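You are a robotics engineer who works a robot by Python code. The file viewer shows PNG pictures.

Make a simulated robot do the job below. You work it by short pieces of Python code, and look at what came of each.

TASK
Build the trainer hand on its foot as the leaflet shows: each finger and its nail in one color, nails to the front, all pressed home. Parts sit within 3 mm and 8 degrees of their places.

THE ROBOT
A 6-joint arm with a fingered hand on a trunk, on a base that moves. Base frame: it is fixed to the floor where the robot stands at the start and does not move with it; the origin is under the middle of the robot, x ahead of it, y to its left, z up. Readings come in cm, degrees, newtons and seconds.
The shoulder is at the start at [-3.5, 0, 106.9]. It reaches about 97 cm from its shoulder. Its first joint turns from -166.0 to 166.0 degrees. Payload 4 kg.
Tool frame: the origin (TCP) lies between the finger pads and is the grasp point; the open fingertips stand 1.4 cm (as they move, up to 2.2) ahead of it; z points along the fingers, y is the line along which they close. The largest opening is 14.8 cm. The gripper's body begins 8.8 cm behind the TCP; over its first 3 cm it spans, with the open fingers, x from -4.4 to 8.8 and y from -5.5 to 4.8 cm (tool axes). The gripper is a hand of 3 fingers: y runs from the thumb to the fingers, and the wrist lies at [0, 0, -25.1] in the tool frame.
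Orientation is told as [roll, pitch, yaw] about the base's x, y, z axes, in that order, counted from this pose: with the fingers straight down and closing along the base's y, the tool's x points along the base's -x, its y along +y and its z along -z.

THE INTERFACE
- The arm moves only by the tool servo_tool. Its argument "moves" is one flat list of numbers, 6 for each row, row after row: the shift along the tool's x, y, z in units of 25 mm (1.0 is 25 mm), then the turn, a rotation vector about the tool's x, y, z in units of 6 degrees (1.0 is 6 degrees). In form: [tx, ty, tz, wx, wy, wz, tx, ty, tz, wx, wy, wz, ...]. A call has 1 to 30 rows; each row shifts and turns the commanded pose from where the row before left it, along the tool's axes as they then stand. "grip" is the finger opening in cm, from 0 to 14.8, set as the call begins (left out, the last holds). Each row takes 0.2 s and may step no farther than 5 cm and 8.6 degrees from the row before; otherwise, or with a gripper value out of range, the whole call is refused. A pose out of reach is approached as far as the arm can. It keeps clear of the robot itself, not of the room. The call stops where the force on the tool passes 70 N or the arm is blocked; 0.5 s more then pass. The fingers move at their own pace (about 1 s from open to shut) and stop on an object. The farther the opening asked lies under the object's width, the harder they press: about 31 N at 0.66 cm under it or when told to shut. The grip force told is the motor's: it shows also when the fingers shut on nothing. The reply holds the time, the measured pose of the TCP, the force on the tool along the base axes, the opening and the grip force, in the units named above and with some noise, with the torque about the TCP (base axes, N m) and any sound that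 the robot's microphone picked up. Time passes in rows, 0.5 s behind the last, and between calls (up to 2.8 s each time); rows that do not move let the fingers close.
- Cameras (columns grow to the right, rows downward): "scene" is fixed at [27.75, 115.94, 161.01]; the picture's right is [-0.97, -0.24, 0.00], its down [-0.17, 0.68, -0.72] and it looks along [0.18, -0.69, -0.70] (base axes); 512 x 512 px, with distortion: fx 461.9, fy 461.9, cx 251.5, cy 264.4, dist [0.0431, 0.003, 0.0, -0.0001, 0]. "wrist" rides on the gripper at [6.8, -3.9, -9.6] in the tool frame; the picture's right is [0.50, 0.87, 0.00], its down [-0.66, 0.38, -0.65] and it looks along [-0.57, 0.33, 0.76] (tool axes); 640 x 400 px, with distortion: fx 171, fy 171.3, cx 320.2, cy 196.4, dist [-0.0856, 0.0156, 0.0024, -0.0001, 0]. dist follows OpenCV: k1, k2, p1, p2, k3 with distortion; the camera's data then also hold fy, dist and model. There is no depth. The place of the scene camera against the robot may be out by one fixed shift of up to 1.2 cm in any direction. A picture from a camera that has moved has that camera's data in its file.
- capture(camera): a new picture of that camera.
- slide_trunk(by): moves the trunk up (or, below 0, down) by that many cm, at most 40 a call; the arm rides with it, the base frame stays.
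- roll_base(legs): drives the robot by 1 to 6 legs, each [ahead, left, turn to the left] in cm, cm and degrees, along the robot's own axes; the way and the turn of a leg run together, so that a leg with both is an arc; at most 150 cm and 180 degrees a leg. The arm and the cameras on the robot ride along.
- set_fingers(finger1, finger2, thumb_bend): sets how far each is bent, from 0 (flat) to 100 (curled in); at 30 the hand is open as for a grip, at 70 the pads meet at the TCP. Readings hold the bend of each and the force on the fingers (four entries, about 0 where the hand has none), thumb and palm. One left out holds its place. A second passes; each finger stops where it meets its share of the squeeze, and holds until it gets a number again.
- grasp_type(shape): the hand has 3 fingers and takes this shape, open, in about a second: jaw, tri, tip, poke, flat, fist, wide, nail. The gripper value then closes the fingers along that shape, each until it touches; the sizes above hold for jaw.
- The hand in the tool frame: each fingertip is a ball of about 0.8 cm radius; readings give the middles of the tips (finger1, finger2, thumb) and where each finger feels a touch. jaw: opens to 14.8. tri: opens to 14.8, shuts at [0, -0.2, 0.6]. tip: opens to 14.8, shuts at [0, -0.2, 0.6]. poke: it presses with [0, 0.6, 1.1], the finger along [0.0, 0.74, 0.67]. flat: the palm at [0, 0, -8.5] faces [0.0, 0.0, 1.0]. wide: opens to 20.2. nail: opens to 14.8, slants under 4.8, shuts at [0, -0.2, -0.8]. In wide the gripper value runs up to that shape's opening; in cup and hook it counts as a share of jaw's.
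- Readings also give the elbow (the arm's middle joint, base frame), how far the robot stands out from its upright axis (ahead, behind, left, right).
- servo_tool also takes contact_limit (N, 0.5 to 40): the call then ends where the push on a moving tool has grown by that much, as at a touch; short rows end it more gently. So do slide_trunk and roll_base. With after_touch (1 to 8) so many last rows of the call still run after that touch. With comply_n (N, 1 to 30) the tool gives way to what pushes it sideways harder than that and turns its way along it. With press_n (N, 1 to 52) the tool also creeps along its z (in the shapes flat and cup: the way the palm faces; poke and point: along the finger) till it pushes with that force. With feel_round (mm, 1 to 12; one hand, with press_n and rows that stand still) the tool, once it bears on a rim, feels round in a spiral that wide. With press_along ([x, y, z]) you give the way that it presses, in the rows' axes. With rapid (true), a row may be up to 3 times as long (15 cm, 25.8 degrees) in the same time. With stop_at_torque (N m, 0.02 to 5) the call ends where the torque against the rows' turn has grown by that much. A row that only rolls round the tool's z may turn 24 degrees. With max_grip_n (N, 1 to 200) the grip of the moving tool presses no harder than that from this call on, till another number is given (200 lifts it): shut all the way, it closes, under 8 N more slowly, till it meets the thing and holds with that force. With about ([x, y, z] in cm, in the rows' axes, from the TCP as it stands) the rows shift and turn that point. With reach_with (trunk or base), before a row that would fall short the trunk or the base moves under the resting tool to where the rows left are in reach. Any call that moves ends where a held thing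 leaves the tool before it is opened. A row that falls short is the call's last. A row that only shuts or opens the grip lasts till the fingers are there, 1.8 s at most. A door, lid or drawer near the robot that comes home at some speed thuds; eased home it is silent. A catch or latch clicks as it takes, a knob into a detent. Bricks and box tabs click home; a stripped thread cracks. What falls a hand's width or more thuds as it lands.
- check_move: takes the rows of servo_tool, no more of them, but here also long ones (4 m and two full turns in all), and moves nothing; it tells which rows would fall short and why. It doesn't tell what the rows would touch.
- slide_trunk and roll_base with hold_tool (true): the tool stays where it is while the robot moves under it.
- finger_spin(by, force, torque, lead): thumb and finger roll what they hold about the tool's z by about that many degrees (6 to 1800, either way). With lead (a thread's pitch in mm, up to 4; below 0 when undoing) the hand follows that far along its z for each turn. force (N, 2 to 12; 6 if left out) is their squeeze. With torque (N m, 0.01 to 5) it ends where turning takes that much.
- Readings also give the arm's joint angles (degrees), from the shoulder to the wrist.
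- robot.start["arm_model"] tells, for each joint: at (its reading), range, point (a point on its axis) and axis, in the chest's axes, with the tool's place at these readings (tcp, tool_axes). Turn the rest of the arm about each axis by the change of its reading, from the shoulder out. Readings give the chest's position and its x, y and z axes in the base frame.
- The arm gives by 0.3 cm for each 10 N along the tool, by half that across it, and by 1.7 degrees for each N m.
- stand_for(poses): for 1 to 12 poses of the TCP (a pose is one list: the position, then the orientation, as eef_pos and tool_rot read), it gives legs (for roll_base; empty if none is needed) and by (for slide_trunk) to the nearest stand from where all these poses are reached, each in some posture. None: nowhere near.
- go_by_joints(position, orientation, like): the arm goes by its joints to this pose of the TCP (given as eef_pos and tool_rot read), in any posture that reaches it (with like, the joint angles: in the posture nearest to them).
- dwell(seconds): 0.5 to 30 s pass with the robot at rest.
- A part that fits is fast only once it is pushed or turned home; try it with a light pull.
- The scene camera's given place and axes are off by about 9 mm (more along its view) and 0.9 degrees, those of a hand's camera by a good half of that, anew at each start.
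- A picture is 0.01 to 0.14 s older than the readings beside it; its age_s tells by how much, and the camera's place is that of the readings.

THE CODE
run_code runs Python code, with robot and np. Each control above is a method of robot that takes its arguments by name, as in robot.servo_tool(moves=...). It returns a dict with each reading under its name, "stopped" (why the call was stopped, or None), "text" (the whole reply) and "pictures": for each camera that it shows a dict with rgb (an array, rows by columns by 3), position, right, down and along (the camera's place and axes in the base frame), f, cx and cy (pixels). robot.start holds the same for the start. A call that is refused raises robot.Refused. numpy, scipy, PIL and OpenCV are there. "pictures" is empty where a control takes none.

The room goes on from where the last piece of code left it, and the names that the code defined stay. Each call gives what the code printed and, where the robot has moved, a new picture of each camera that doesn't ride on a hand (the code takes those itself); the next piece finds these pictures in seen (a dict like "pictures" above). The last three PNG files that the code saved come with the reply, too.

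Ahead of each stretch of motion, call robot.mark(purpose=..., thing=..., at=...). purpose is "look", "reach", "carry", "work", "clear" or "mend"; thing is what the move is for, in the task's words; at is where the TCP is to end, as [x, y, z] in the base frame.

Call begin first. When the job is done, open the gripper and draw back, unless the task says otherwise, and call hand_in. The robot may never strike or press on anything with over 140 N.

Request:
begin()

```text
The code runs in /workdir/runs/start0.
clock: 0.0
eef_pos: [7.71, 33.75, 109.92]
tool_rot: [0.0, 0.0, 0.1]
contact_force: [0.0, 0.6, 0.7]
ft_torque: [-0.03, -0.02, 0.03]
opening: 14.79
grasp_force: 0.0
shape: jaw
bend: [30.0, 30.0, 30.0]
finger forces: [0.1, 0.0, 0.0, 0.0, 0.1, 0.0]
fingertips: [[7.15, 4.13, 0.54], [-7.06, 4.09, 0.66], [0.04, -8.16, 0.5]]
joint angles: [-79.4, -5.2, 0.0, 114.7, -10.4, 68.9, -7.0]
elbow: [3.15, 0.56, 143.87]
trunk travel left (down, up): [-22.1, 9.6]
robot x, y, heading: [-0.19, -0.46, -0.2]
stands out: [26.0, 30.4, 38.9, 26.0]
chest position: [-6.5, -0.07, 107.47]
chest axes: [[0.9854, 0.0, -0.1705], [0.0, 1.0, 0.0], [0.1705, 0.0, 0.9854]]
at 0 s; pictures: scene
```

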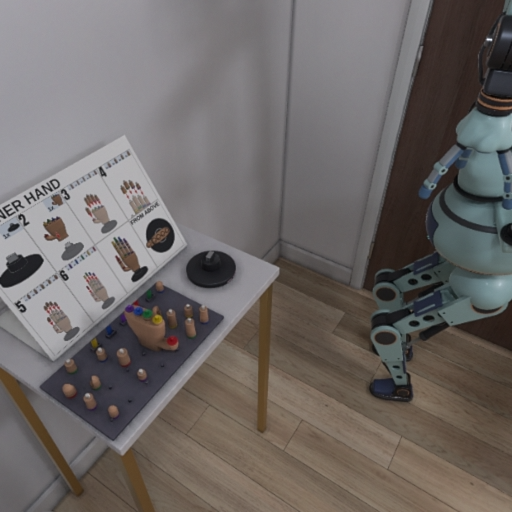

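```python
import numpy as np, cv2
from PIL import Image
s=robot.start
for k,v in s.items():
    if k not in('pictures',): print(k, v)
for k,v in s['pictures'].items():
    print(k,{a:(b if a!='rgb' else b.shape) for a,b in v.items()})
im=s['pictures']['scene']['rgb']
Image.fromarray(im).crop((0,120,300,460)).resize((1200,1360),Image.LANCZOS).save('a.png')
r=robot.capture(camera='wrist')
print(r['text'])
print({a:(b if a!='rgb' else b.shape) for a,b in r['pictures']['wrist'].items()})
Image.fromarray(r['pictures']['wrist']['rgb']).resize((1280,800),Image.LANCZOS).save('b.png')
```

```text
stopped None
text clock: 0.0
eef_pos: [7.71, 33.75, 109.92]
tool_rot: [0.0, 0.0, 0.1]
contact_force: [0.0, 0.6, 0.7]
ft_torque: [-0.03, -0.02, 0.03]
opening: 14.79
grasp_force: 0.0
shape: jaw
bend: [30.0, 30.0, 30.0]
finger forces: [0.1, 0.0, 0.0, 0.0, 0.1, 0.0]
fingertips: [[7.15, 4.13, 0.54], [-7.06, 4.09, 0.66], [0.04, -8.16, 0.5]]
joint angles: [-79.4, -5.2, 0.0, 114.7, -10.4, 68.9, -7.0]
elbow: [3.15, 0.56, 143.87]
trunk travel left (down, up): [-22.1, 9.6]
robot x, y, heading: [-0.19, -0.46, -0.2]
stands out: [26.0, 30.4, 38.9, 26.0]
chest position: [-6.5, -0.07, 107.47]
chest axes: [[0.9854, 0.0, -0.1705], [0.0, 1.0, 0.0], [0.1705, 0.0, 0.9854]]
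clock 0.0
eef_pos [7.71, 33.75, 109.92]
tool_rot [0.0, 0.0, 0.1]
contact_force [0.0, 0.6, 0.7]
ft_torque [-0.03, -0.02, 0.03]
opening 14.79
grasp_force 0.0
shape jaw
bend [30.0, 30.0, 30.0]
finger forces [0.1, 0.0, 0.0, 0.0, 0.1, 0.0]
fingertips [[7.15, 4.13, 0.54], [-7.06, 4.09, 0.66], [0.04, -8.16, 0.5]]
joint angles [-79.4, -5.2, 0.0, 114.7, -10.4, 68.9, -7.0]
elbow [3.15, 0.56, 143.87]
trunk travel left (down, up) [-22.1, 9.6]
robot x, y, heading [-0.19, -0.46, -0.2]
stands out [26.0, 30.4, 38.9, 26.0]
chest position [-6.5, -0.07, 107.47]
chest axes [[0.9854, 0.0, -0.1705], [0.0, 1.0, 0.0], [0.1705, 0.0, 0.9854]]
arm_model {'at': [-79.39, -5.17, 0.0, 114.73, -10.38, 68.9, -6.98], 'range': [[-164.0, 164.0], [-84.0, 118.0], [0.0, 0.0], [2.0, 147.0], [-164.0, 164.0], [-115.0, 115.0], [-172.0, 172.0]], 'point': [[3.0, 0.0, -16.75], [3.0, 0.0, 0.0], [2.81, -0.99, 11.19], [3.08, 0.41, 37.63], [5.23, 11.9, 37.51], [9.31, 33.67, 29.64], [10.51, 33.67, 22.75]], 'axis': [[0.0, 0.0, -1.0], [-0.9829, 0.1841, 0.0], [0.0, 0.0, 0.0], [-0.9829, 0.1841, 0.0], [0.1735, 0.9262, -0.3348], [-0.9779, 0.1218, -0.1698], [0.1711, 0.0005, -0.9852]], 'slides': [False, False, False, False, False, False, False], 'tcp': [13.6, 33.68, 4.95], 'tool_axes': [[-0.9852, 0.0003, -0.1711], [0.0002, 1.0, 0.0006], [0.1711, 0.0005, -0.9852]]}
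scene {'position': array([ 27.75, 115.94, 161.01]), 'right': array([-0.9696, -0.2446,  0.    ]), 'down': array([-0.1707,  0.6765, -0.7164]), 'along': array([ 0.1752, -0.6946, -0.6977]), 'f': 461.9, 'cx': 251.5, 'cy': 264.4, 'fy': 461.9, 'dist': array([ 0.0431,  0.003 ,  0.    , -0.0001,  0.    ]), 'model': 'radial', 'age_s': 0.026, 'rgb': (512, 512, 3)}
wrist {'position': array([  0.98,  29.93, 119.58]), 'right': array([-4.992e-01,  8.665e-01, -3.000e-04]), 'down': array([0.6542, 0.3771, 0.6556]), 'along': array([ 0.5682,  0.3271, -0.7551]), 'f': 171.0, 'cx': 320.2, 'cy': 196.4, 'fy': 171.3, 'dist': array([-0.0856,  0.0156,  0.0024, -0.0001,  0.    ]), 'model': 'radial', 'age_s': 0.033, 'rgb': (400, 640, 3)}
taken
{'position': array([  0.98,  29.93, 119.58]), 'right': array([-4.992e-01,  8.665e-01, -3.000e-04]), 'down': array([0.6542, 0.3771, 0.6556]), 'along': array([ 0.5682,  0.3271, -0.7551]), 'f': 171.0, 'cx': 320.2, 'cy': 196.4, 'fy': 171.3, 'dist': array([-0.0856,  0.0156,  0.0024, -0.0001,  0.    ]), 'model': 'radial', 'age_s': 0.033, 'rgb': (400, 640, 3)}
at 0 s; pictures: a.png, b.png
```

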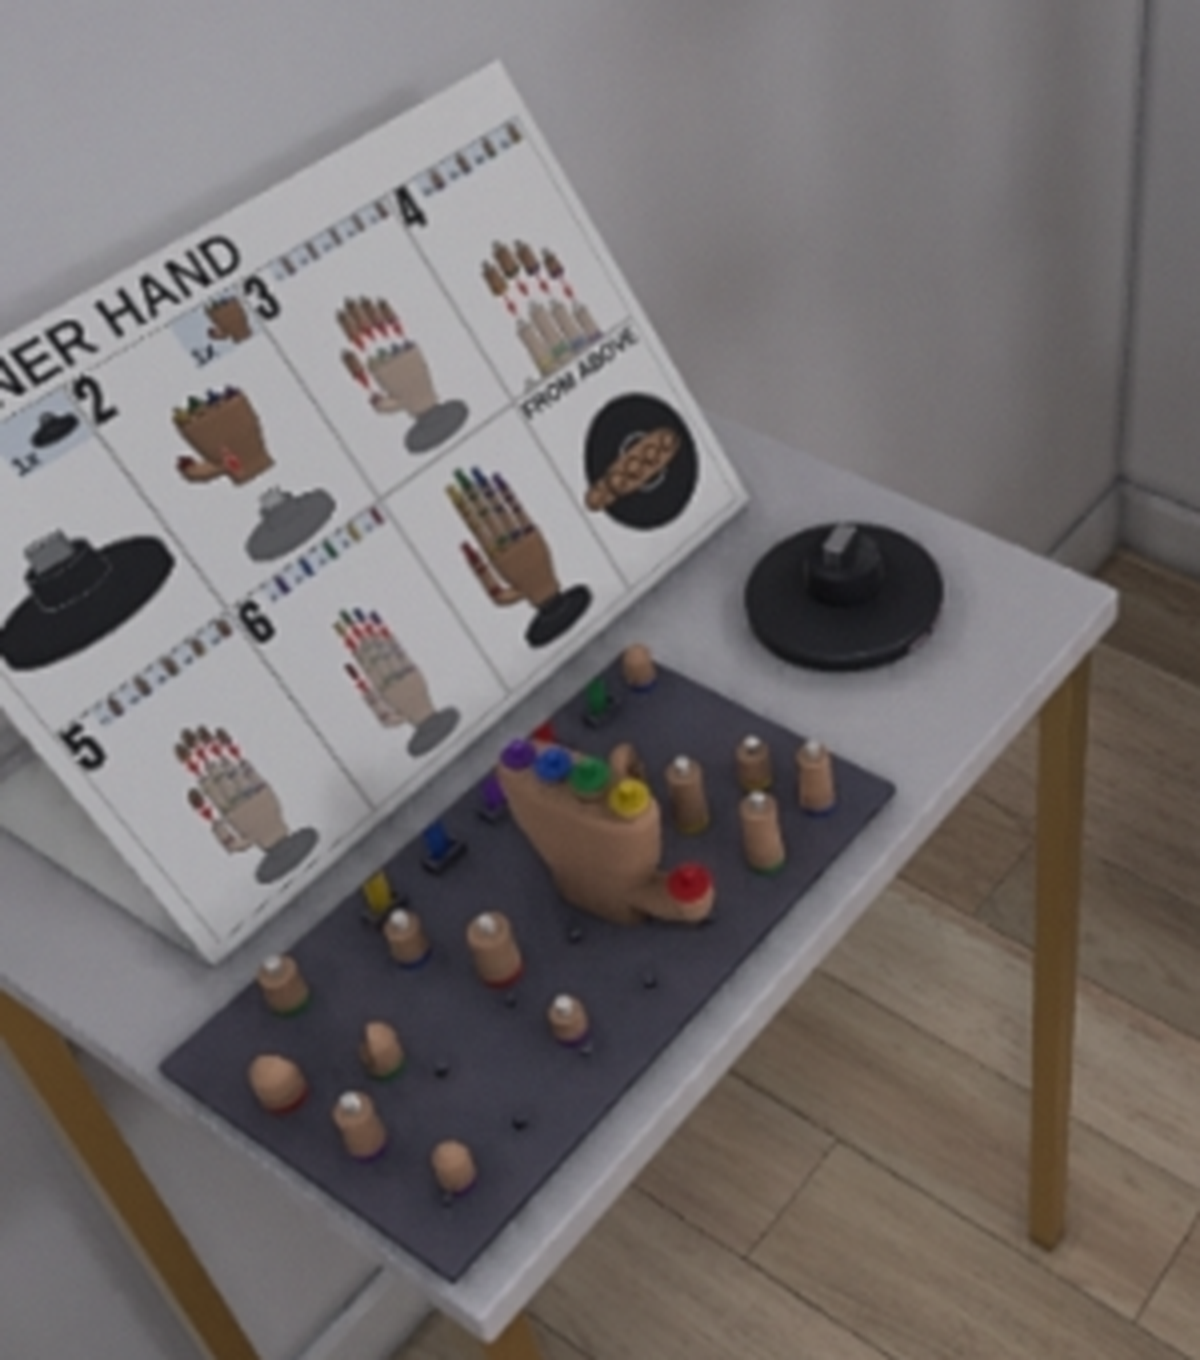

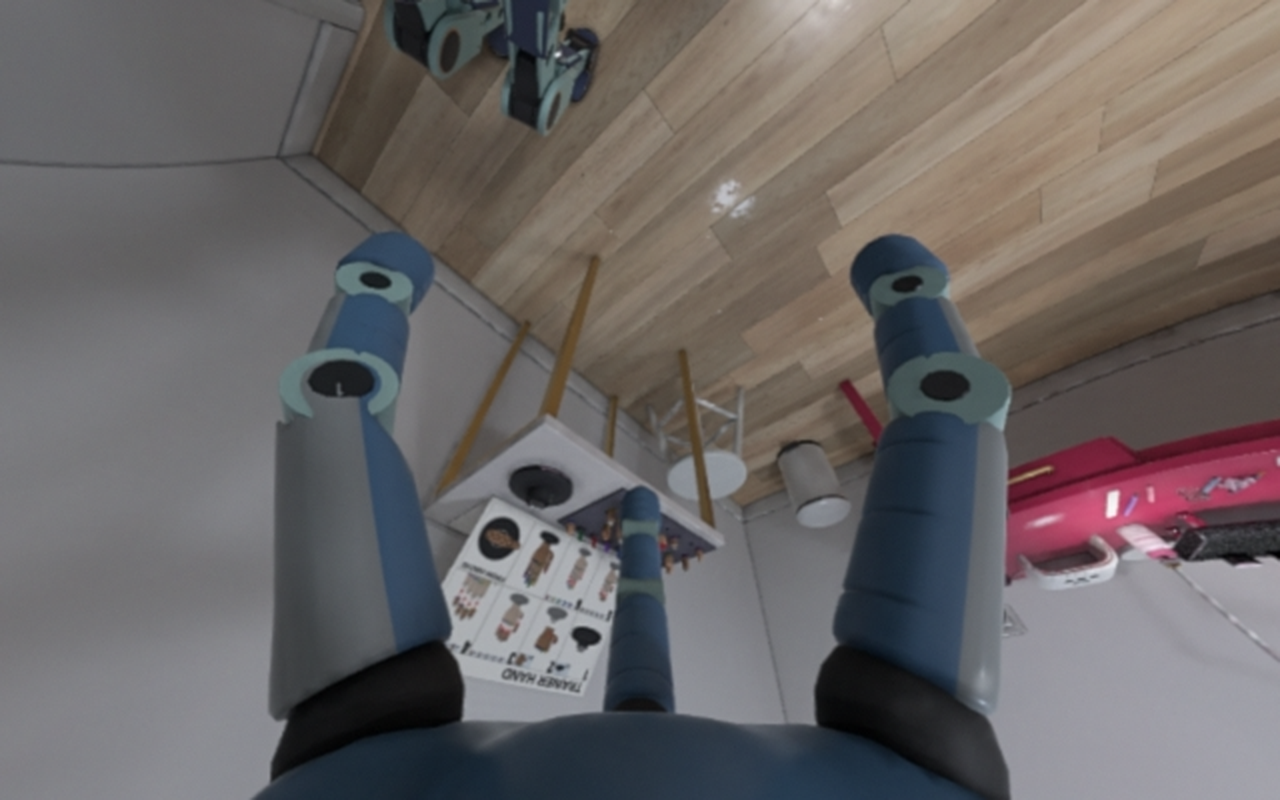

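```python
from scipy.spatial.transform import Rotation as Rot
def cam_R(c): 
    R=np.array([c['right'],c['down'],c['along']],float).T
    U,_,Vt=np.linalg.svd(R); return U@Vt
def cam_K(c): return np.array([[c['f'],0,c['cx']],[0,c['fy'],c['cy']],[0,0,1.]])
def ray(c,uv):
    uv=np.array(uv,float).reshape(-1,1,2)
    n=cv2.undistortPointsIter(uv,cam_K(c),np.array(c['dist'],float),None,None,(cv2.TERM_CRITERIA_COUNT|cv2.TERM_CRITERIA_EPS,100,1e-9)).reshape(-1,2)
    d=np.c_[n,np.ones(len(n))]@cam_R(c).T
    d/=np.linalg.norm(d,axis=1)[:,None]
    return d[0] if len(d)==1 else d
def proj(c,P):
    P=np.array(P,float); one=P.ndim==1; P=P.reshape(-1,3)
    q=(P-c['position'])@cam_R(c)
    x=q[:,0]/q[:,2]; y=q[:,1]/q[:,2]; k1,k2,p1,p2,k3=c['dist']; r2=x*x+y*y
    g=1+k1*r2+k2*r2**2+k3*r2**3
    xd=x*g+2*p1*x*y+p2*(r2+2*x*x); yd=y*g+p1*(r2+2*y*y)+2*p2*x*y
    o=np.c_[c['f']*xd+c['cx'],c['fy']*yd+c['cy']]
    return o[0] if one else o
def onz(c,uv,z):
    d=ray(c,uv); p=np.array(c['position'],float)
    if d.ndim==1: return p+d*(z-p[2])/d[2]
    return p+d*((z-p[2])/d[:,2])[:,None]
def tri(obs):
    A=np.zeros((3,3));b=np.zeros(3)
    for c,uv in obs:
        d=ray(c,uv);M=np.eye(3)-np.outer(d,d);A+=M;b+=M@c['position']
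    P=np.linalg.solve(A,b)
    return P,[np.round(proj(c,P)-np.array(uv),2) for c,uv in obs]
def avgcap(cam,n=8):
    ims=[];ps=[]
    for i in range(n):
        r=robot.capture(camera=cam); c=r['pictures'][cam]; ims.append(c['rgb'].astype(np.float32)); ps.append(c)
    c=dict(ps[-1]); c['rgb']=np.mean(ims,0)
    for k in('position','right','down','along'): c[k]=np.mean([p[k] for p in ps],0)
    c['r']={k:v for k,v in r.items() if k!='pictures'}
    return c
def crop(c,box,sc,name,gain=1.0,gamma=1.0,grid=0,pts=None):
    im=c['rgb'].astype(np.float32)
    x0,y0,x1,y1=box
    M=np.array([[sc,0,(-x0+0.5)*sc-0.5],[0,sc,(-y0+0.5)*sc-0.5]])
    o=cv2.warpAffine(im,M,(int((x1-x0)*sc),int((y1-y0)*sc)),flags=cv2.INTER_CUBIC)
    o=(np.clip(o*gain/255,0,1)**gamma*255).astype(np.uint8)
    o=np.ascontiguousarray(o)
    if grid:
        for x in range((x0//grid+1)*grid,x1,grid):
            X=int((x-x0+0.5)*sc); cv2.line(o,(X,0),(X,10),(255,255,0),1); cv2.putText(o,str(x),(X-12,22),0,0.4,(255,255,0),1)
            for y in range((y0//grid+1)*grid,y1,grid):
                Y=int((y-y0+0.5)*sc); cv2.drawMarker(o,(X,Y),(0,255,255),cv2.MARKER_CROSS,5,1)
        for y in range((y0//grid+1)*grid,y1,grid):
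            Y=int((y-y0+0.5)*sc); cv2.line(o,(0,Y),(10,Y),(255,255,0),1); cv2.putText(o,str(y),(12,Y+4),0,0.4,(255,255,0),1)
    if pts is not None:
        for p in pts:
            cv2.circle(o,(int(round((p[0]-x0+0.5)*sc-0.5)),int(round((p[1]-y0+0.5)*sc-0.5))),2,(0,255,0),-1)
    if name: Image.fromarray(o).save(name)
    return o
S0=avgcap('scene',16); W0=avgcap('wrist',16)
print(S0['r']['text'], robot.capture(camera='scene').keys())
crop(S0,(30,270,240,450),6,'a.png',gain=1.4,grid=20)
crop(W0,(200,110,380,360),5,'b.png',gain=1.2,grid=20)
crop(S0,(0,130,200,370),6,'c.png',gain=1.3)
```

```text
taken dict_keys(['stopped', 'text', 'taken', 'pictures'])
at 0 s; pictures: a.png, b.png, c.png
```

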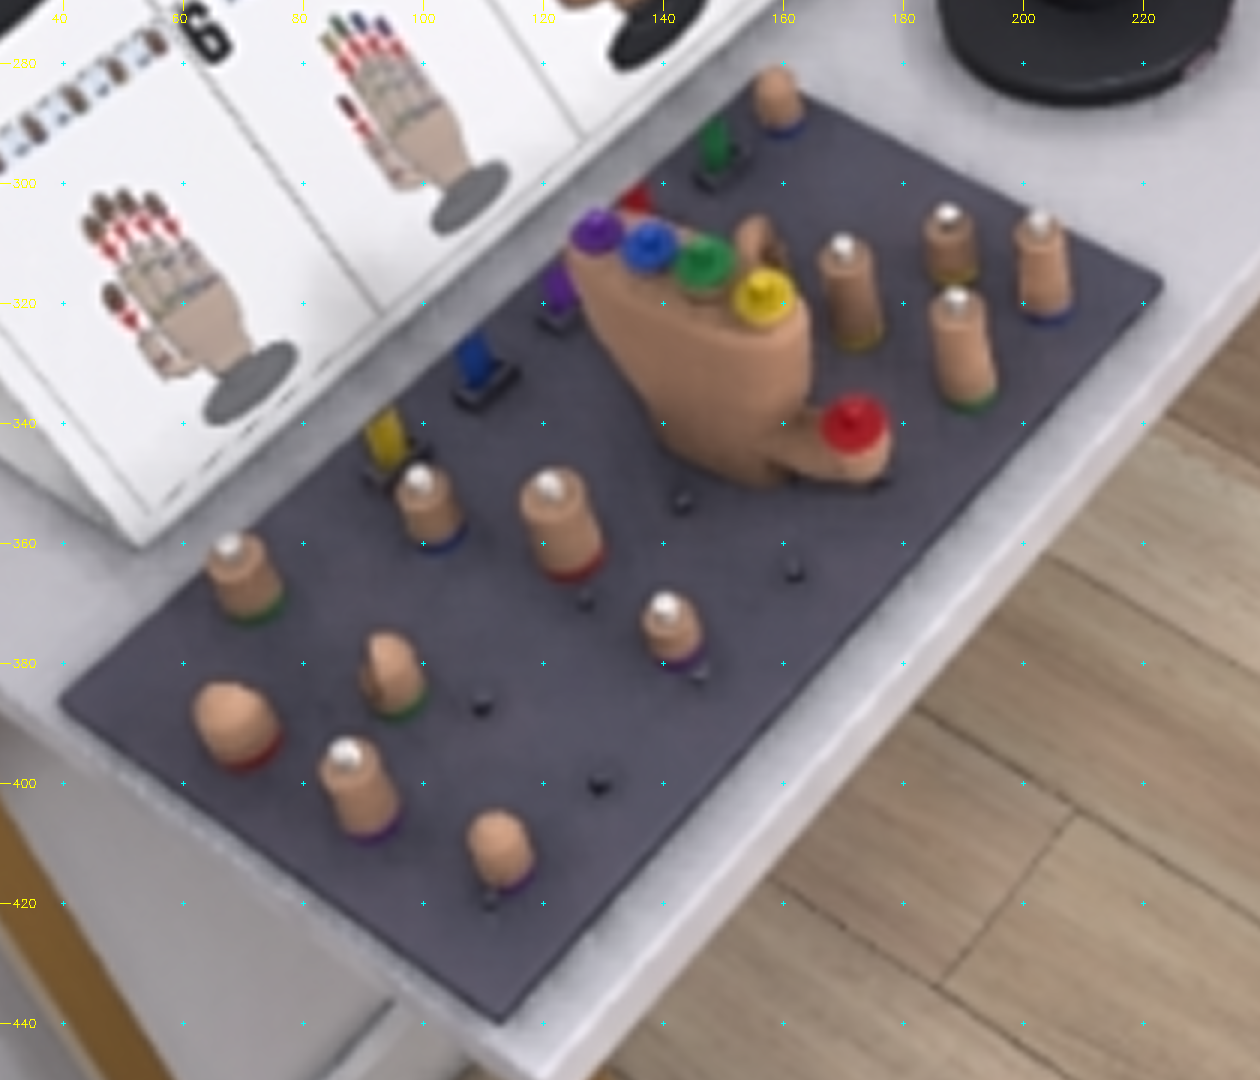

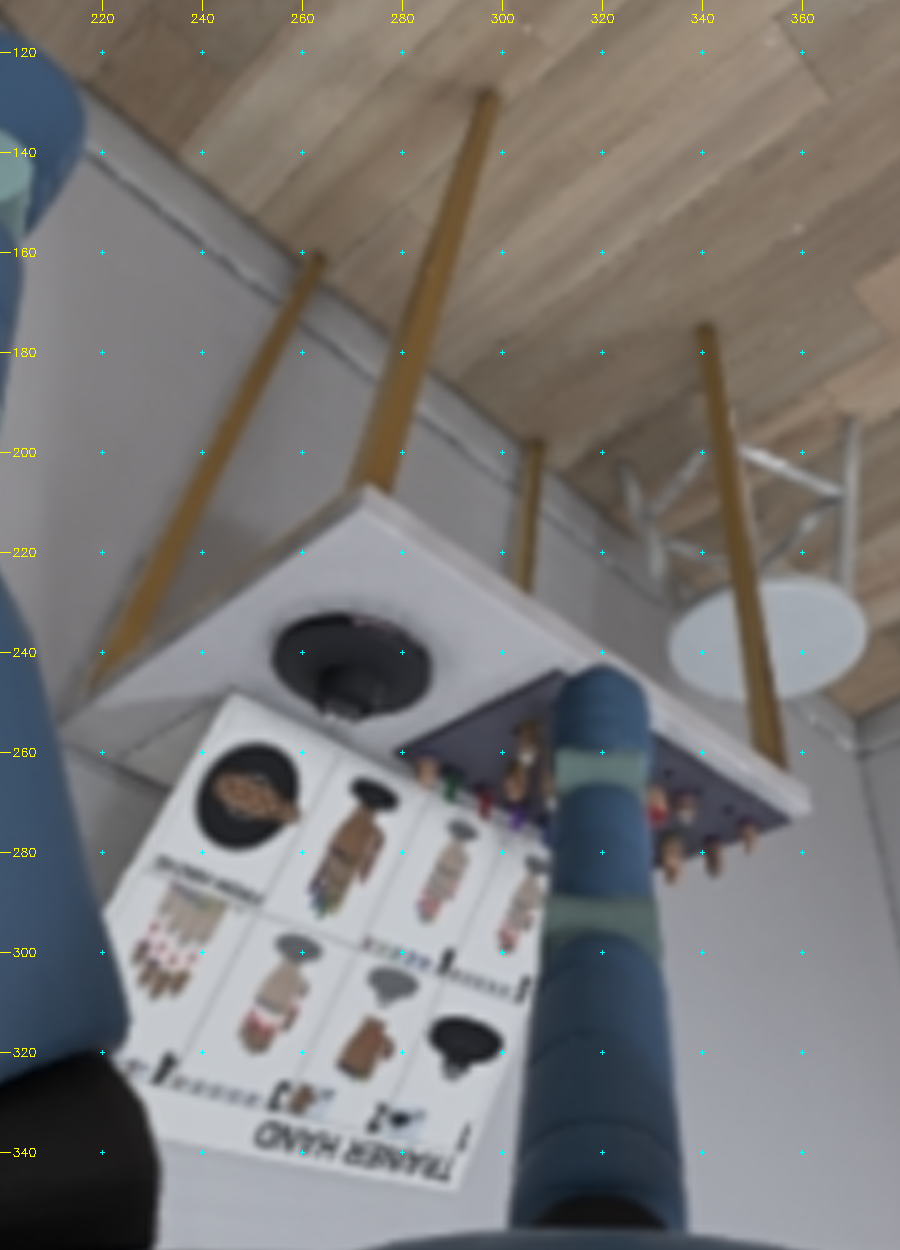

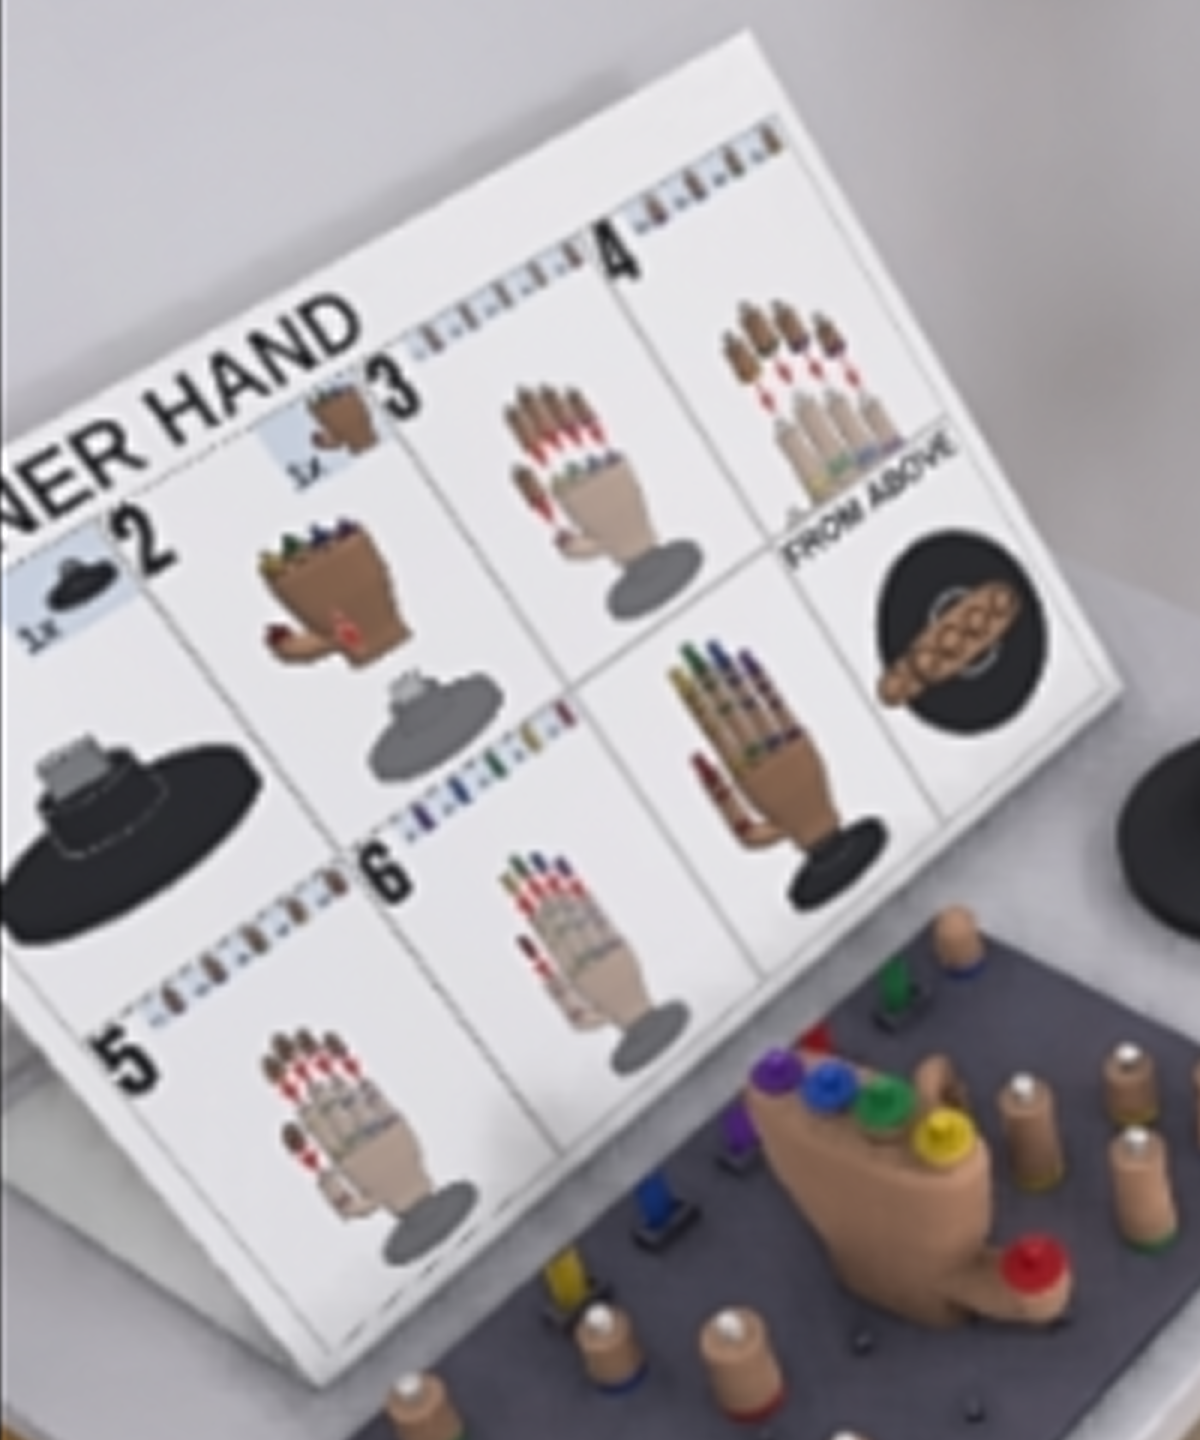

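```python
for n,a,b in [('tab corner',(279,268),(272.8,210.5)),('mat corner',(223.3,317),(311,243.5)),('leaf LR',(187,244.2),(246,248)),('leaf UR',(124.3,134.7),(199,336)),('tab far',(121,450),(361,272)),('mat far',(112.8,440),(358,272.6)),('tenon',(210,254),(268.5,253)),('leg foot',(262,431),(297.5,127.5))]:
    print(n,tri([(S0,a),(W0,b)]))
```

```text
tab corner (array([41.14985753, 36.36232022, 82.03833827]), [array([-0.98, -1.75]), array([ 1.25, -0.99])])
mat corner (array([49.90899373, 54.72336987, 82.67514655]), [array([-1.59, -2.65]), array([ 1.38, -1.2 ])])
leaf LR (array([65.59408354, 34.1093539 , 82.81445718]), [array([-0.84, -2.52]), array([ 1.43, -1.21])])
leaf UR (array([ 78.94670975,  29.96580564, 109.80910699]), [array([-0.26, -4.92]), array([ 2.97, -3.21])])
tab far (array([59.01974247, 86.6724751 , 82.466851  ]), [array([-3.59, -5.4 ]), array([ 1.8, -1.5])])
mat far (array([60.71998941, 85.73129281, 82.56501654]), [array([-2.03, -3.09]), array([ 1.02, -0.88])])
tenon (array([56.75533134, 41.26675336, 87.46859848]), [array([-0.59, -1.48]), array([ 0.83, -0.75])])
leg foot (array([44.25558598, 36.89475698, -3.02366528]), [array([-1.53, -1.53]), array([ 0.85, -0.69])])
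at 0 s; pictures: none, as the robot has not moved
```

```python
ZT=83.5
O=onz(S0,(279,268),ZT); F=onz(S0,(121,450),ZT)
U=(F-O);print(O,F,np.linalg.norm(U)); U/=np.linalg.norm(U); V=np.array([U[1],-U[0],0])
print(U,V,np.degrees(np.arctan2(V[1],V[0])))
def uv(P): return np.round([(P-O)@U,(P-O)@V,P[2]],1)
pix={'tipB':(159.5,290),'midY':(188,315),'proB':(203.7,320),'proY':(172,324),'proG':(191,334.5),'midB':(102,357.5),'proR':(125,362),'midP':(142,377),'midG':(72,369.5),'tipG':(95.5,385.5),'tipR':(70.5,393.5),'proP':(91.5,406),'tipP':(113.5,414),'nailG':(149.5,298),'nailP':(124,322),'nailB':(110.5,334),'nailY':(95.5,347),'palm':(152,343),'foot':(211,272),'m1':(223.3,317),'m2':(112.8,440),'m3':(39.5,386.5),'m4':(157,282),'leafLR':(187,244.2),'leafLL':(53,360.5)}
for k,p in pix.items():
    P=onz(S0,p,ZT); print(k,np.round(P,1),uv(P))
for k,p,z in [('pP',(129,308.5),94),('pB',(137.7,310.5),94),('pG',(147,313),94),('pY',(156.7,319),94),('pR',(172,340),88),('ten1',(211.5,251.5),88.5),('ten2',(208,258),88.5)]:
    P=onz(S0,p,z); print(k,np.round(P,1),uv(P))
poses=[[57,41,110,0,0,-50],[57,41,95,0,0,-110],[75,77,85,0,0,-50],[62,82,85,0,0,-110],[68,48,85,0,0,-50]]
print(robot.stand_for(poses=poses)['text'])
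```

```text
[40.55306751 38.36111948 83.5       ] [57.60246549 87.76332561 83.5       ] 52.26145751310026
[0.32623273 0.94528948 0.        ] [ 0.94528948 -0.32623273  0.        ] -19.04027631314845
tipB [65.4 52.  83.5] [21.  19.1 83.5]
midY [56.7 57.3 83.5] [23.2  9.1 83.5]
proB [53.  57.8 83.5] [22.4  5.4 83.5]
proY [59.1 60.5 83.5] [26.9 10.4 83.5]
proG [54.3 62.1 83.5] [26.9  5.3 83.5]
midB [69.5 71.7 83.5] [40.9 16.5 83.5]
proR [64.6 71.6 83.5] [39.2 11.9 83.5]
midP [60.  73.9 83.5] [39.9  6.8 83.5]
midG [73.8 75.5 83.5] [46.  19.3 83.5]
tipG [67.7 77.7 83.5] [46.  12.8 83.5]
tipR [71.4 80.3 83.5] [49.7 15.5 83.5]
proP [66.4 81.6 83.5] [49.3 10.3 83.5]
tipP [61.8 82.1 83.5] [48.3  5.8 83.5]
nailG [66.7 54.8 83.5] [24.  19.3 83.5]
nailP [69.2 62.4 83.5] [32.1 19.2 83.5]
nailB [70.5 66.  83.5] [35.9 19.3 83.5]
nailY [71.9 69.7 83.5] [39.8 19.4 83.5]
palm [61.3 66.  83.5] [32.9 10.6 83.5]
foot [55.9 43.6 83.5] [10.  12.8 83.5]
m1 [49.1 56.  83.5] [19.5  2.4 83.5]
m2 [59.7 86.5 83.5] [51.8  2.4 83.5]
m3 [77.7 80.3 83.5] [51.8 21.4 83.5]
m4 [67.  49.8 83.5] [19.4 21.2 83.5]
leafLR [64.7 35.7 83.5] [ 5.4 23.7 83.5]
leafLL [78.4 74.6 83.5] [46.6 24.  83.5]
pP [64.1 66.5 94. ] [34.2 13.1 94. ]
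pB [62.3 66.5 94. ] [33.7 11.4 94. ]
pG [60.4 66.7 94. ] [33.2  9.5 94. ]
pY [58.  67.6 94. ] [33.3  7.  94. ]
pR [55.9 67.4 88. ] [32.4  5.  88. ]
ten1 [56.  41.9 88.5] [ 8.3 13.4 88.5]
ten2 [56.1 44.1 88.5] [10.5 12.8 88.5]
legs: [[22.5, 60.0, 0.0]]
by: 0.0
at 0 s; pictures: scene
```

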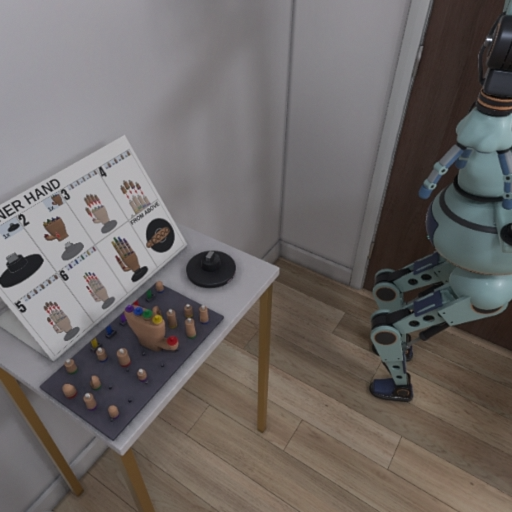

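```python
R0=np.diag([-1.,1,-1])
def Rm(rpy): return Rot.from_euler('xyz',rpy,degrees=True).as_matrix()@R0
def rpy(R): return Rot.from_matrix(R@R0).as_euler('xyz',degrees=True)
LOG=[]
def show(r,keys=('clock','eef_pos','tool_rot','contact_force','ft_torque','opening','grasp_force','stopped')):
    print({k:r.get(k) for k in keys})
robot.mark(purpose='reach',thing='palm',at=[35.5,103.7,110])
r=robot.roll_base(legs=[[4.6,76.5,-19]])
print(r['text']); LOG.append(r)
W1=avgcap('wrist',8)
crop(W1,(0,0,640,400),2,'a.png')
```

```text
clock: 7.0
eef_pos: [35.01, 104.05, 109.92]
tool_rot: [0.1, 0.0, -18.7]
contact_force: [-0.2, 0.1, -0.1]
ft_torque: [0.01, 0.02, 0.01]
opening: 14.79
grasp_force: 0.1
shape: jaw
bend: [30.0, 30.0, 30.0]
finger forces: [0.0, 0.0, 0.0, 0.0, 0.1, 0.0]
fingertips: [[7.15, 4.13, 0.54], [-7.06, 4.09, 0.66], [0.04, -8.16, 0.5]]
joint angles: [-79.4, -5.2, 0.0, 114.7, -10.4, 68.9, -7.0]
elbow: [19.84, 74.19, 143.89]
trunk travel left (down, up): [-22.1, 9.6]
robot x, y, heading: [17.5, 74.35, -18.8]
stands out: [26.0, 30.3, 39.0, 26.0]
chest position: [10.87, 76.83, 107.36]
chest axes: [[0.9334, -0.3156, -0.1707], [0.3202, 0.9473, -0.0005], [0.1619, -0.0542, 0.9853]]
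at 7 s; pictures: scene, a.png
```

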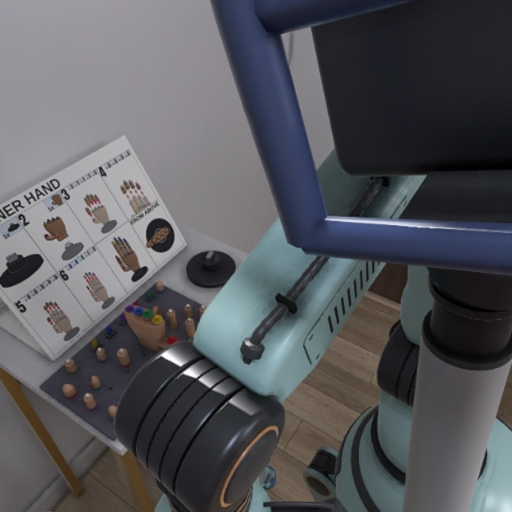

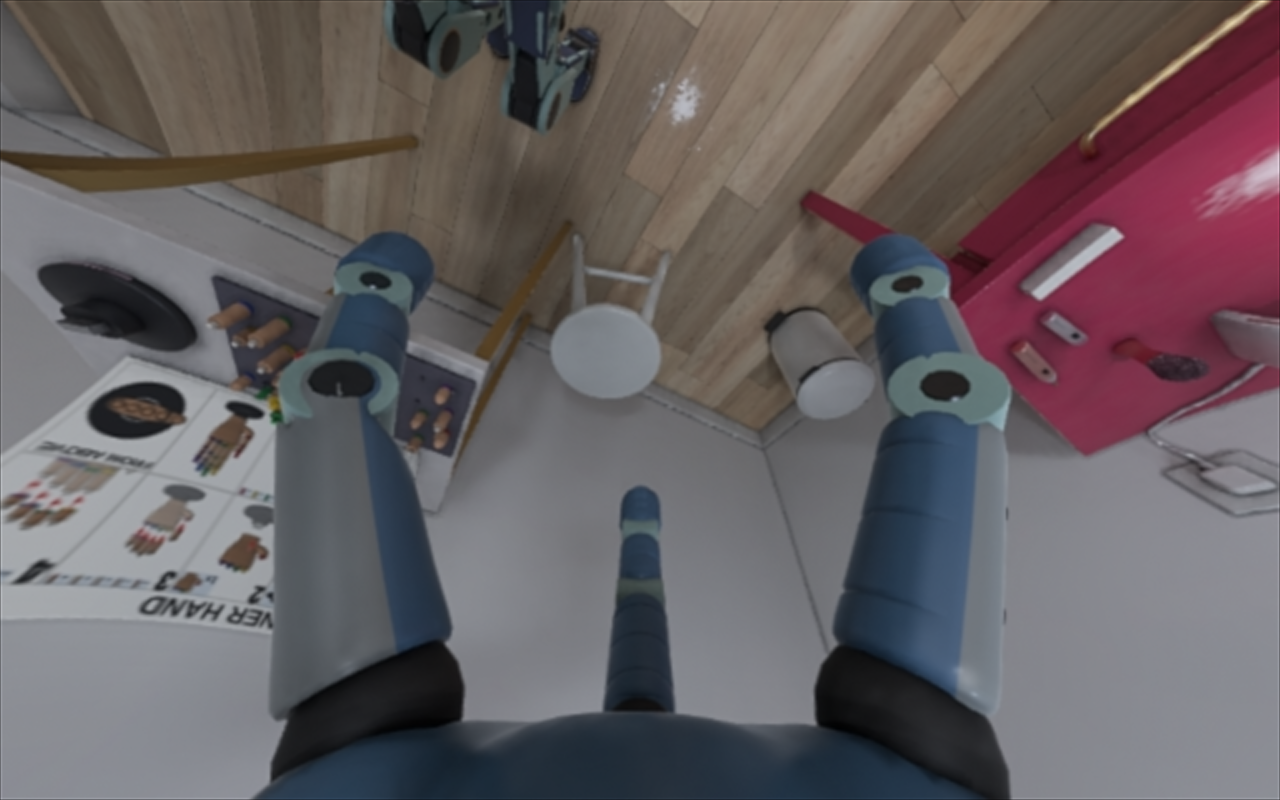

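```python
from scipy.spatial.transform import Slerp
def T(u,v,z): return np.array([*(O+U*u+V*v)[:2],z])
CUR={'p':np.array(r['eef_pos']),'R':Rm(r['tool_rot'])}
def rows_from(poses,p0=None,Rc=None):
    p=CUR['p'].copy() if p0 is None else p0; R=CUR['R'].copy() if Rc is None else Rc; out=[]
    for q,Q in poses:
        out+=list(R.T@(q-p)/2.5)+list(Rot.from_matrix(R.T@Q).as_rotvec(degrees=True)/6)
        p,R=q,Q
    return [float(x) for x in out]
def path(wps,vmax=3.5,wmax=7.5,blend=2.0,ease=True):
    """wps: list of (pos, rpy or R). Rounded corners, eased ends."""
    P=[CUR['p']]+[np.array(w[0],float) for w in wps]
    Rs=[CUR['R']]+[(Rm(w[1]) if np.size(w[1])==3 else w[1]) for w in wps]
    rv=Rot.from_matrix(np.array(Rs))
    L=[max(np.linalg.norm(P[i+1]-P[i])/vmax,np.degrees((rv[i].inv()*rv[i+1]).magnitude())/wmax,1e-3) for i in range(len(P)-1)]
    s=np.r_[0,np.cumsum(L)]; sl=Slerp(s,rv); P=np.array(P)
    n=int(np.ceil(s[-1]+(1.0 if ease else 0))); n=max(n,1)
    w=np.ones(n)
    if ease and n>=3: w[0]=w[-1]=0.5
    t=np.cumsum(w)/w.sum()*s[-1]; t[-1]=s[-1]
    out=[]
    for i,x in enumerate(t):
        h=min(blend/vmax,x,s[-1]-x)
        xs=np.linspace(x-h,x+h,9)
        q=np.array([np.interp(xs,s,P[:,k]).mean() for k in range(3)])
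        out.append((q,sl(min(x,s[-1])).as_matrix()))
    return out
def run(poses,**kw):
    r=robot.servo_tool(moves=rows_from(poses),**kw); LOG.append(r)
    if r['stopped'] or 'press_n' in kw or 'comply_n' in kw:
        CUR['p']=np.array(r['eef_pos']);CUR['R']=Rm(r['tool_rot'])
    else:
        CUR['p'],CUR['R']=poses[-1][0].copy(),poses[-1][1].copy()
    return r
def go(wps,vmax=3.5,wmax=7.5,blend=2.0,**kw):
    r=run(path(wps,vmax,wmax,blend),**kw); show(r); 
    print('  err',np.round(np.array(r['eef_pos'])-wps[-1][0],2)); return r
ps=[robot.capture(camera='wrist')['pictures']['wrist'] for i in range(4)]
for p in ps: print(p['position'],p['along'])
A=T(49,3,102)
pp=path([(A,[0,0,-35])])
print(len(pp),robot.check_move(moves=rows_from(pp))['text'])
robot.mark(purpose='reach',thing='palm',at=list(A))
r=go([(A,[0,0,-35])])
print(r['text'])
W2=avgcap('wrist',8)
crop(W2,(0,0,640,400),2,'a.png')
```

```text
[ 27.48 102.71 119.55] [ 0.6415  0.1284 -0.7562]
[ 27.48 102.71 119.55] [ 0.6415  0.1284 -0.7562]
[ 27.48 102.71 119.55] [ 0.6415  0.1284 -0.7562]
[ 27.48 102.71 119.55] [ 0.6415  0.1284 -0.7562]
11 every row is in reach
fingertips at the last pose, as now bent (base frame): [[56.0, 91.2, 101.4], [67.6, 83.0, 101.4], [54.7, 77.0, 101.5]]
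{'clock': 9.7, 'eef_pos': [59.38, 83.82, 101.85], 'tool_rot': [-0.1, -0.1, -34.8], 'contact_force': [0.2, 0.1, -0.5], 'ft_torque': [0.0, 0.01, -0.03], 'opening': 14.79, 'grasp_force': 0.1, 'stopped': None}
  err [ 0.01  0.12 -0.15]
clock: 9.7
eef_pos: [59.38, 83.82, 101.85]
tool_rot: [-0.1, -0.1, -34.8]
contact_force: [0.2, 0.1, -0.5]
ft_torque: [0.0, 0.01, -0.03]
opening: 14.79
grasp_force: 0.1
shape: jaw
bend: [30.0, 30.0, 30.0]
finger forces: [0.0, 0.1, 0.0, 0.0, 0.0, 0.0]
fingertips: [[7.15, 4.13, 0.54], [-7.06, 4.09, 0.66], [0.04, -8.16, 0.5]]
joint angles: [-31.2, 9.2, 0.0, 103.1, -6.0, 59.5, -40.0]
elbow: [28.81, 75.92, 141.24]
joints allow a turn about the tool's z of: [210.0, -130.0]
trunk travel left (down, up): [-22.1, 9.6]
robot x, y, heading: [17.5, 74.34, -18.8]
stands out: [46.4, 30.4, 33.5, 26.0]
chest position: [10.82, 76.79, 107.36]
chest axes: [[0.9335, -0.3155, -0.1704], [0.3202, 0.9474, 0.0], [0.1615, -0.0545, 0.9854]]
at 10 s; pictures: scene, a.png
```

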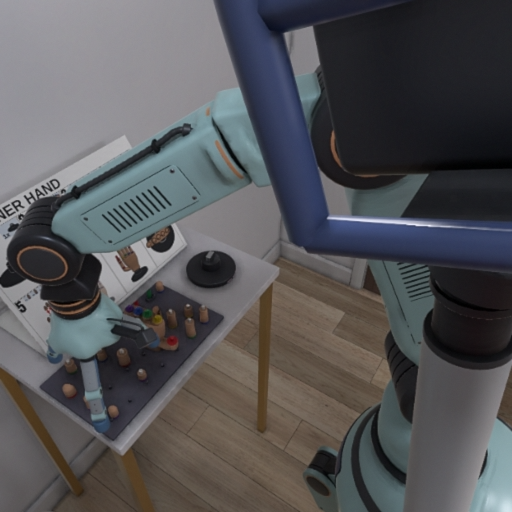

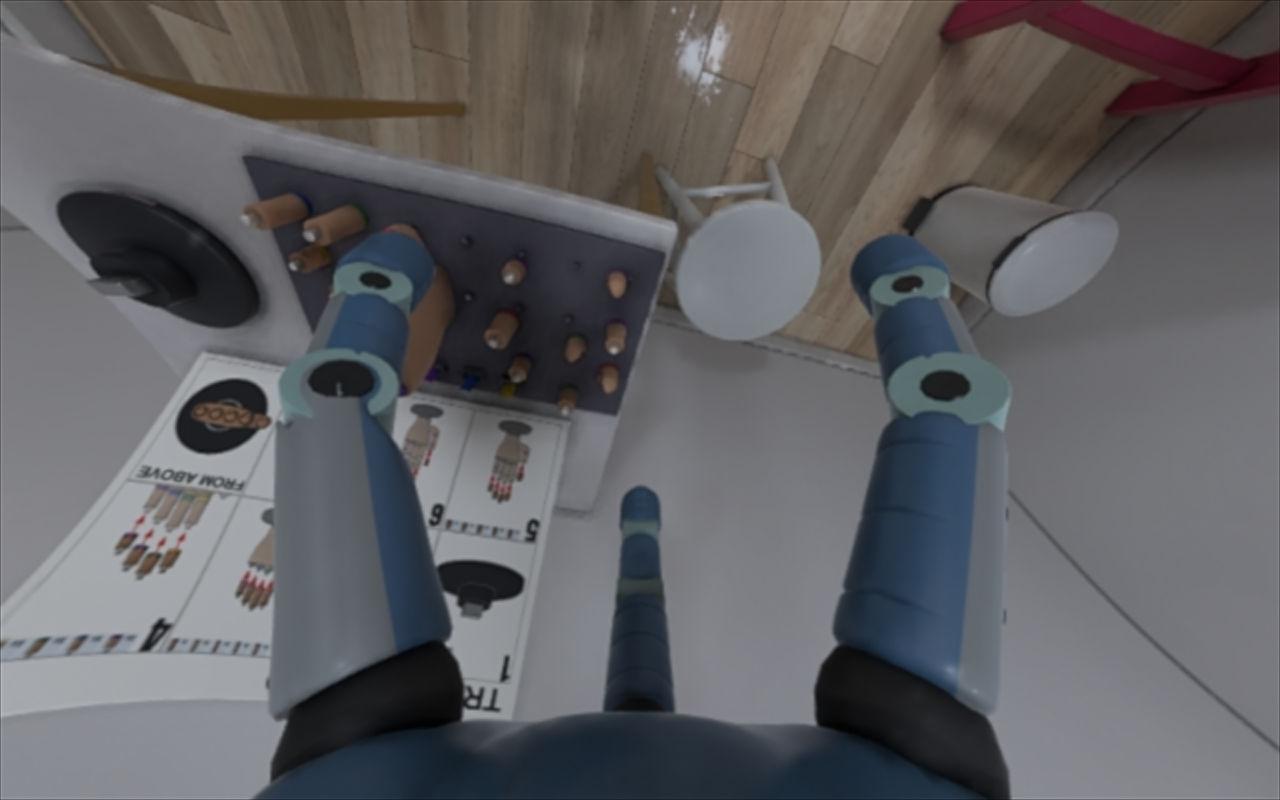

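```python
def virt(c,target,half,size=900,up=(0,0,1),name=None,gain=1.3,gamma=0.9,grid=100,pts=None,lines=None,sharp=0.0):
    """virtual upright pinhole view from the same centre, looking at target; half = half width in cm at the target"""
    p=np.array(c['position'],float); a=np.array(target,float)-p; d=np.linalg.norm(a); a/=d
    rt=np.cross(a,np.array(up,float)); rt/=np.linalg.norm(rt); dn=np.cross(a,rt)
    w,h=(size,size) if np.isscalar(size) else size
    f=w/2*d/half
    vc=dict(position=p,right=rt,down=dn,along=a,f=f,fy=f,cx=w/2,cy=h/2,dist=np.zeros(5))
    xx,yy=np.meshgrid(np.arange(w),np.arange(h))
    D=a+((xx-w/2)/f)[...,None]*rt+((yy-h/2)/f)[...,None]*dn
    m=proj(c,p+D.reshape(-1,3)).reshape(h,w,2).astype(np.float32)
    src=c['rgb'].astype(np.float32)
    if sharp: src=src+sharp*(src-cv2.GaussianBlur(src,(0,0),1.0))
    im=cv2.remap(src,m[...,0],m[...,1],cv2.INTER_CUBIC); vc['rgb']=im
    o=np.ascontiguousarray((np.clip(im*gain/255,0,1)**gamma*255).astype(np.uint8))
    if grid:
        for x in range(grid,w,grid):
            cv2.putText(o,str(x),(x-12,12),0,0.4,(255,255,0),1)
            for y in range(grid,h,grid): cv2.drawMarker(o,(x,y),(0,255,255),cv2.MARKER_CROSS,5,1)
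        for y in range(grid,h,grid): cv2.putText(o,str(y),(0,y+4),0,0.4,(255,255,0),1)
    if pts is not None:
        for P in pts:
            q=proj(vc,P); cv2.circle(o,(int(round(q[0]*8)),int(round(q[1]*8))),16,(0,255,0),-1,cv2.LINE_AA,3)
    if lines is not None:
        for Ls in lines:
            q=proj(vc,np.array(Ls)); cv2.polylines(o,[np.round(q*8).astype(np.int32)],False,(0,255,0),1,cv2.LINE_AA,3)
    vc['img']=o
    if name: Image.fromarray(o).save(name)
    return vc
def plane_view(c,o,e1,e2,w,h,ppc,name,gain=1.3,sharp=0.8):
    xx,yy=np.meshgrid(np.arange(int(w*ppc))/ppc,np.arange(int(h*ppc))/ppc)
    P=o+xx[...,None]*e1+yy[...,None]*e2
    m=proj(c,P.reshape(-1,3)).reshape(*xx.shape,2).astype(np.float32)
    src=c['rgb'].astype(np.float32); src=src+sharp*(src-cv2.GaussianBlur(src,(0,0),1.0))
    im=cv2.remap(src,m[...,0],m[...,1],cv2.INTER_CUBIC)
    o=np.clip(im*gain,0,255).astype(np.uint8)
    if name: Image.fromarray(o).save(name)
    return o
virt(W2,T(43,12,84),12,(1200,1000),name='a.png',gain=1.6,sharp=0.8)
virt(W2,T(18,11,85),16,(1200,900),name='b.png',gain=1.6,sharp=0.8)
e2=-(V*np.cos(np.radians(63))+np.array([0,0,1])*np.sin(np.radians(63)))
plane_view(S0,T(48,24,83.5)-e2*31,-U,e2,44,33,32,'c.png')
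```

```text
at 10 s; pictures: a.png, b.png, c.png
```

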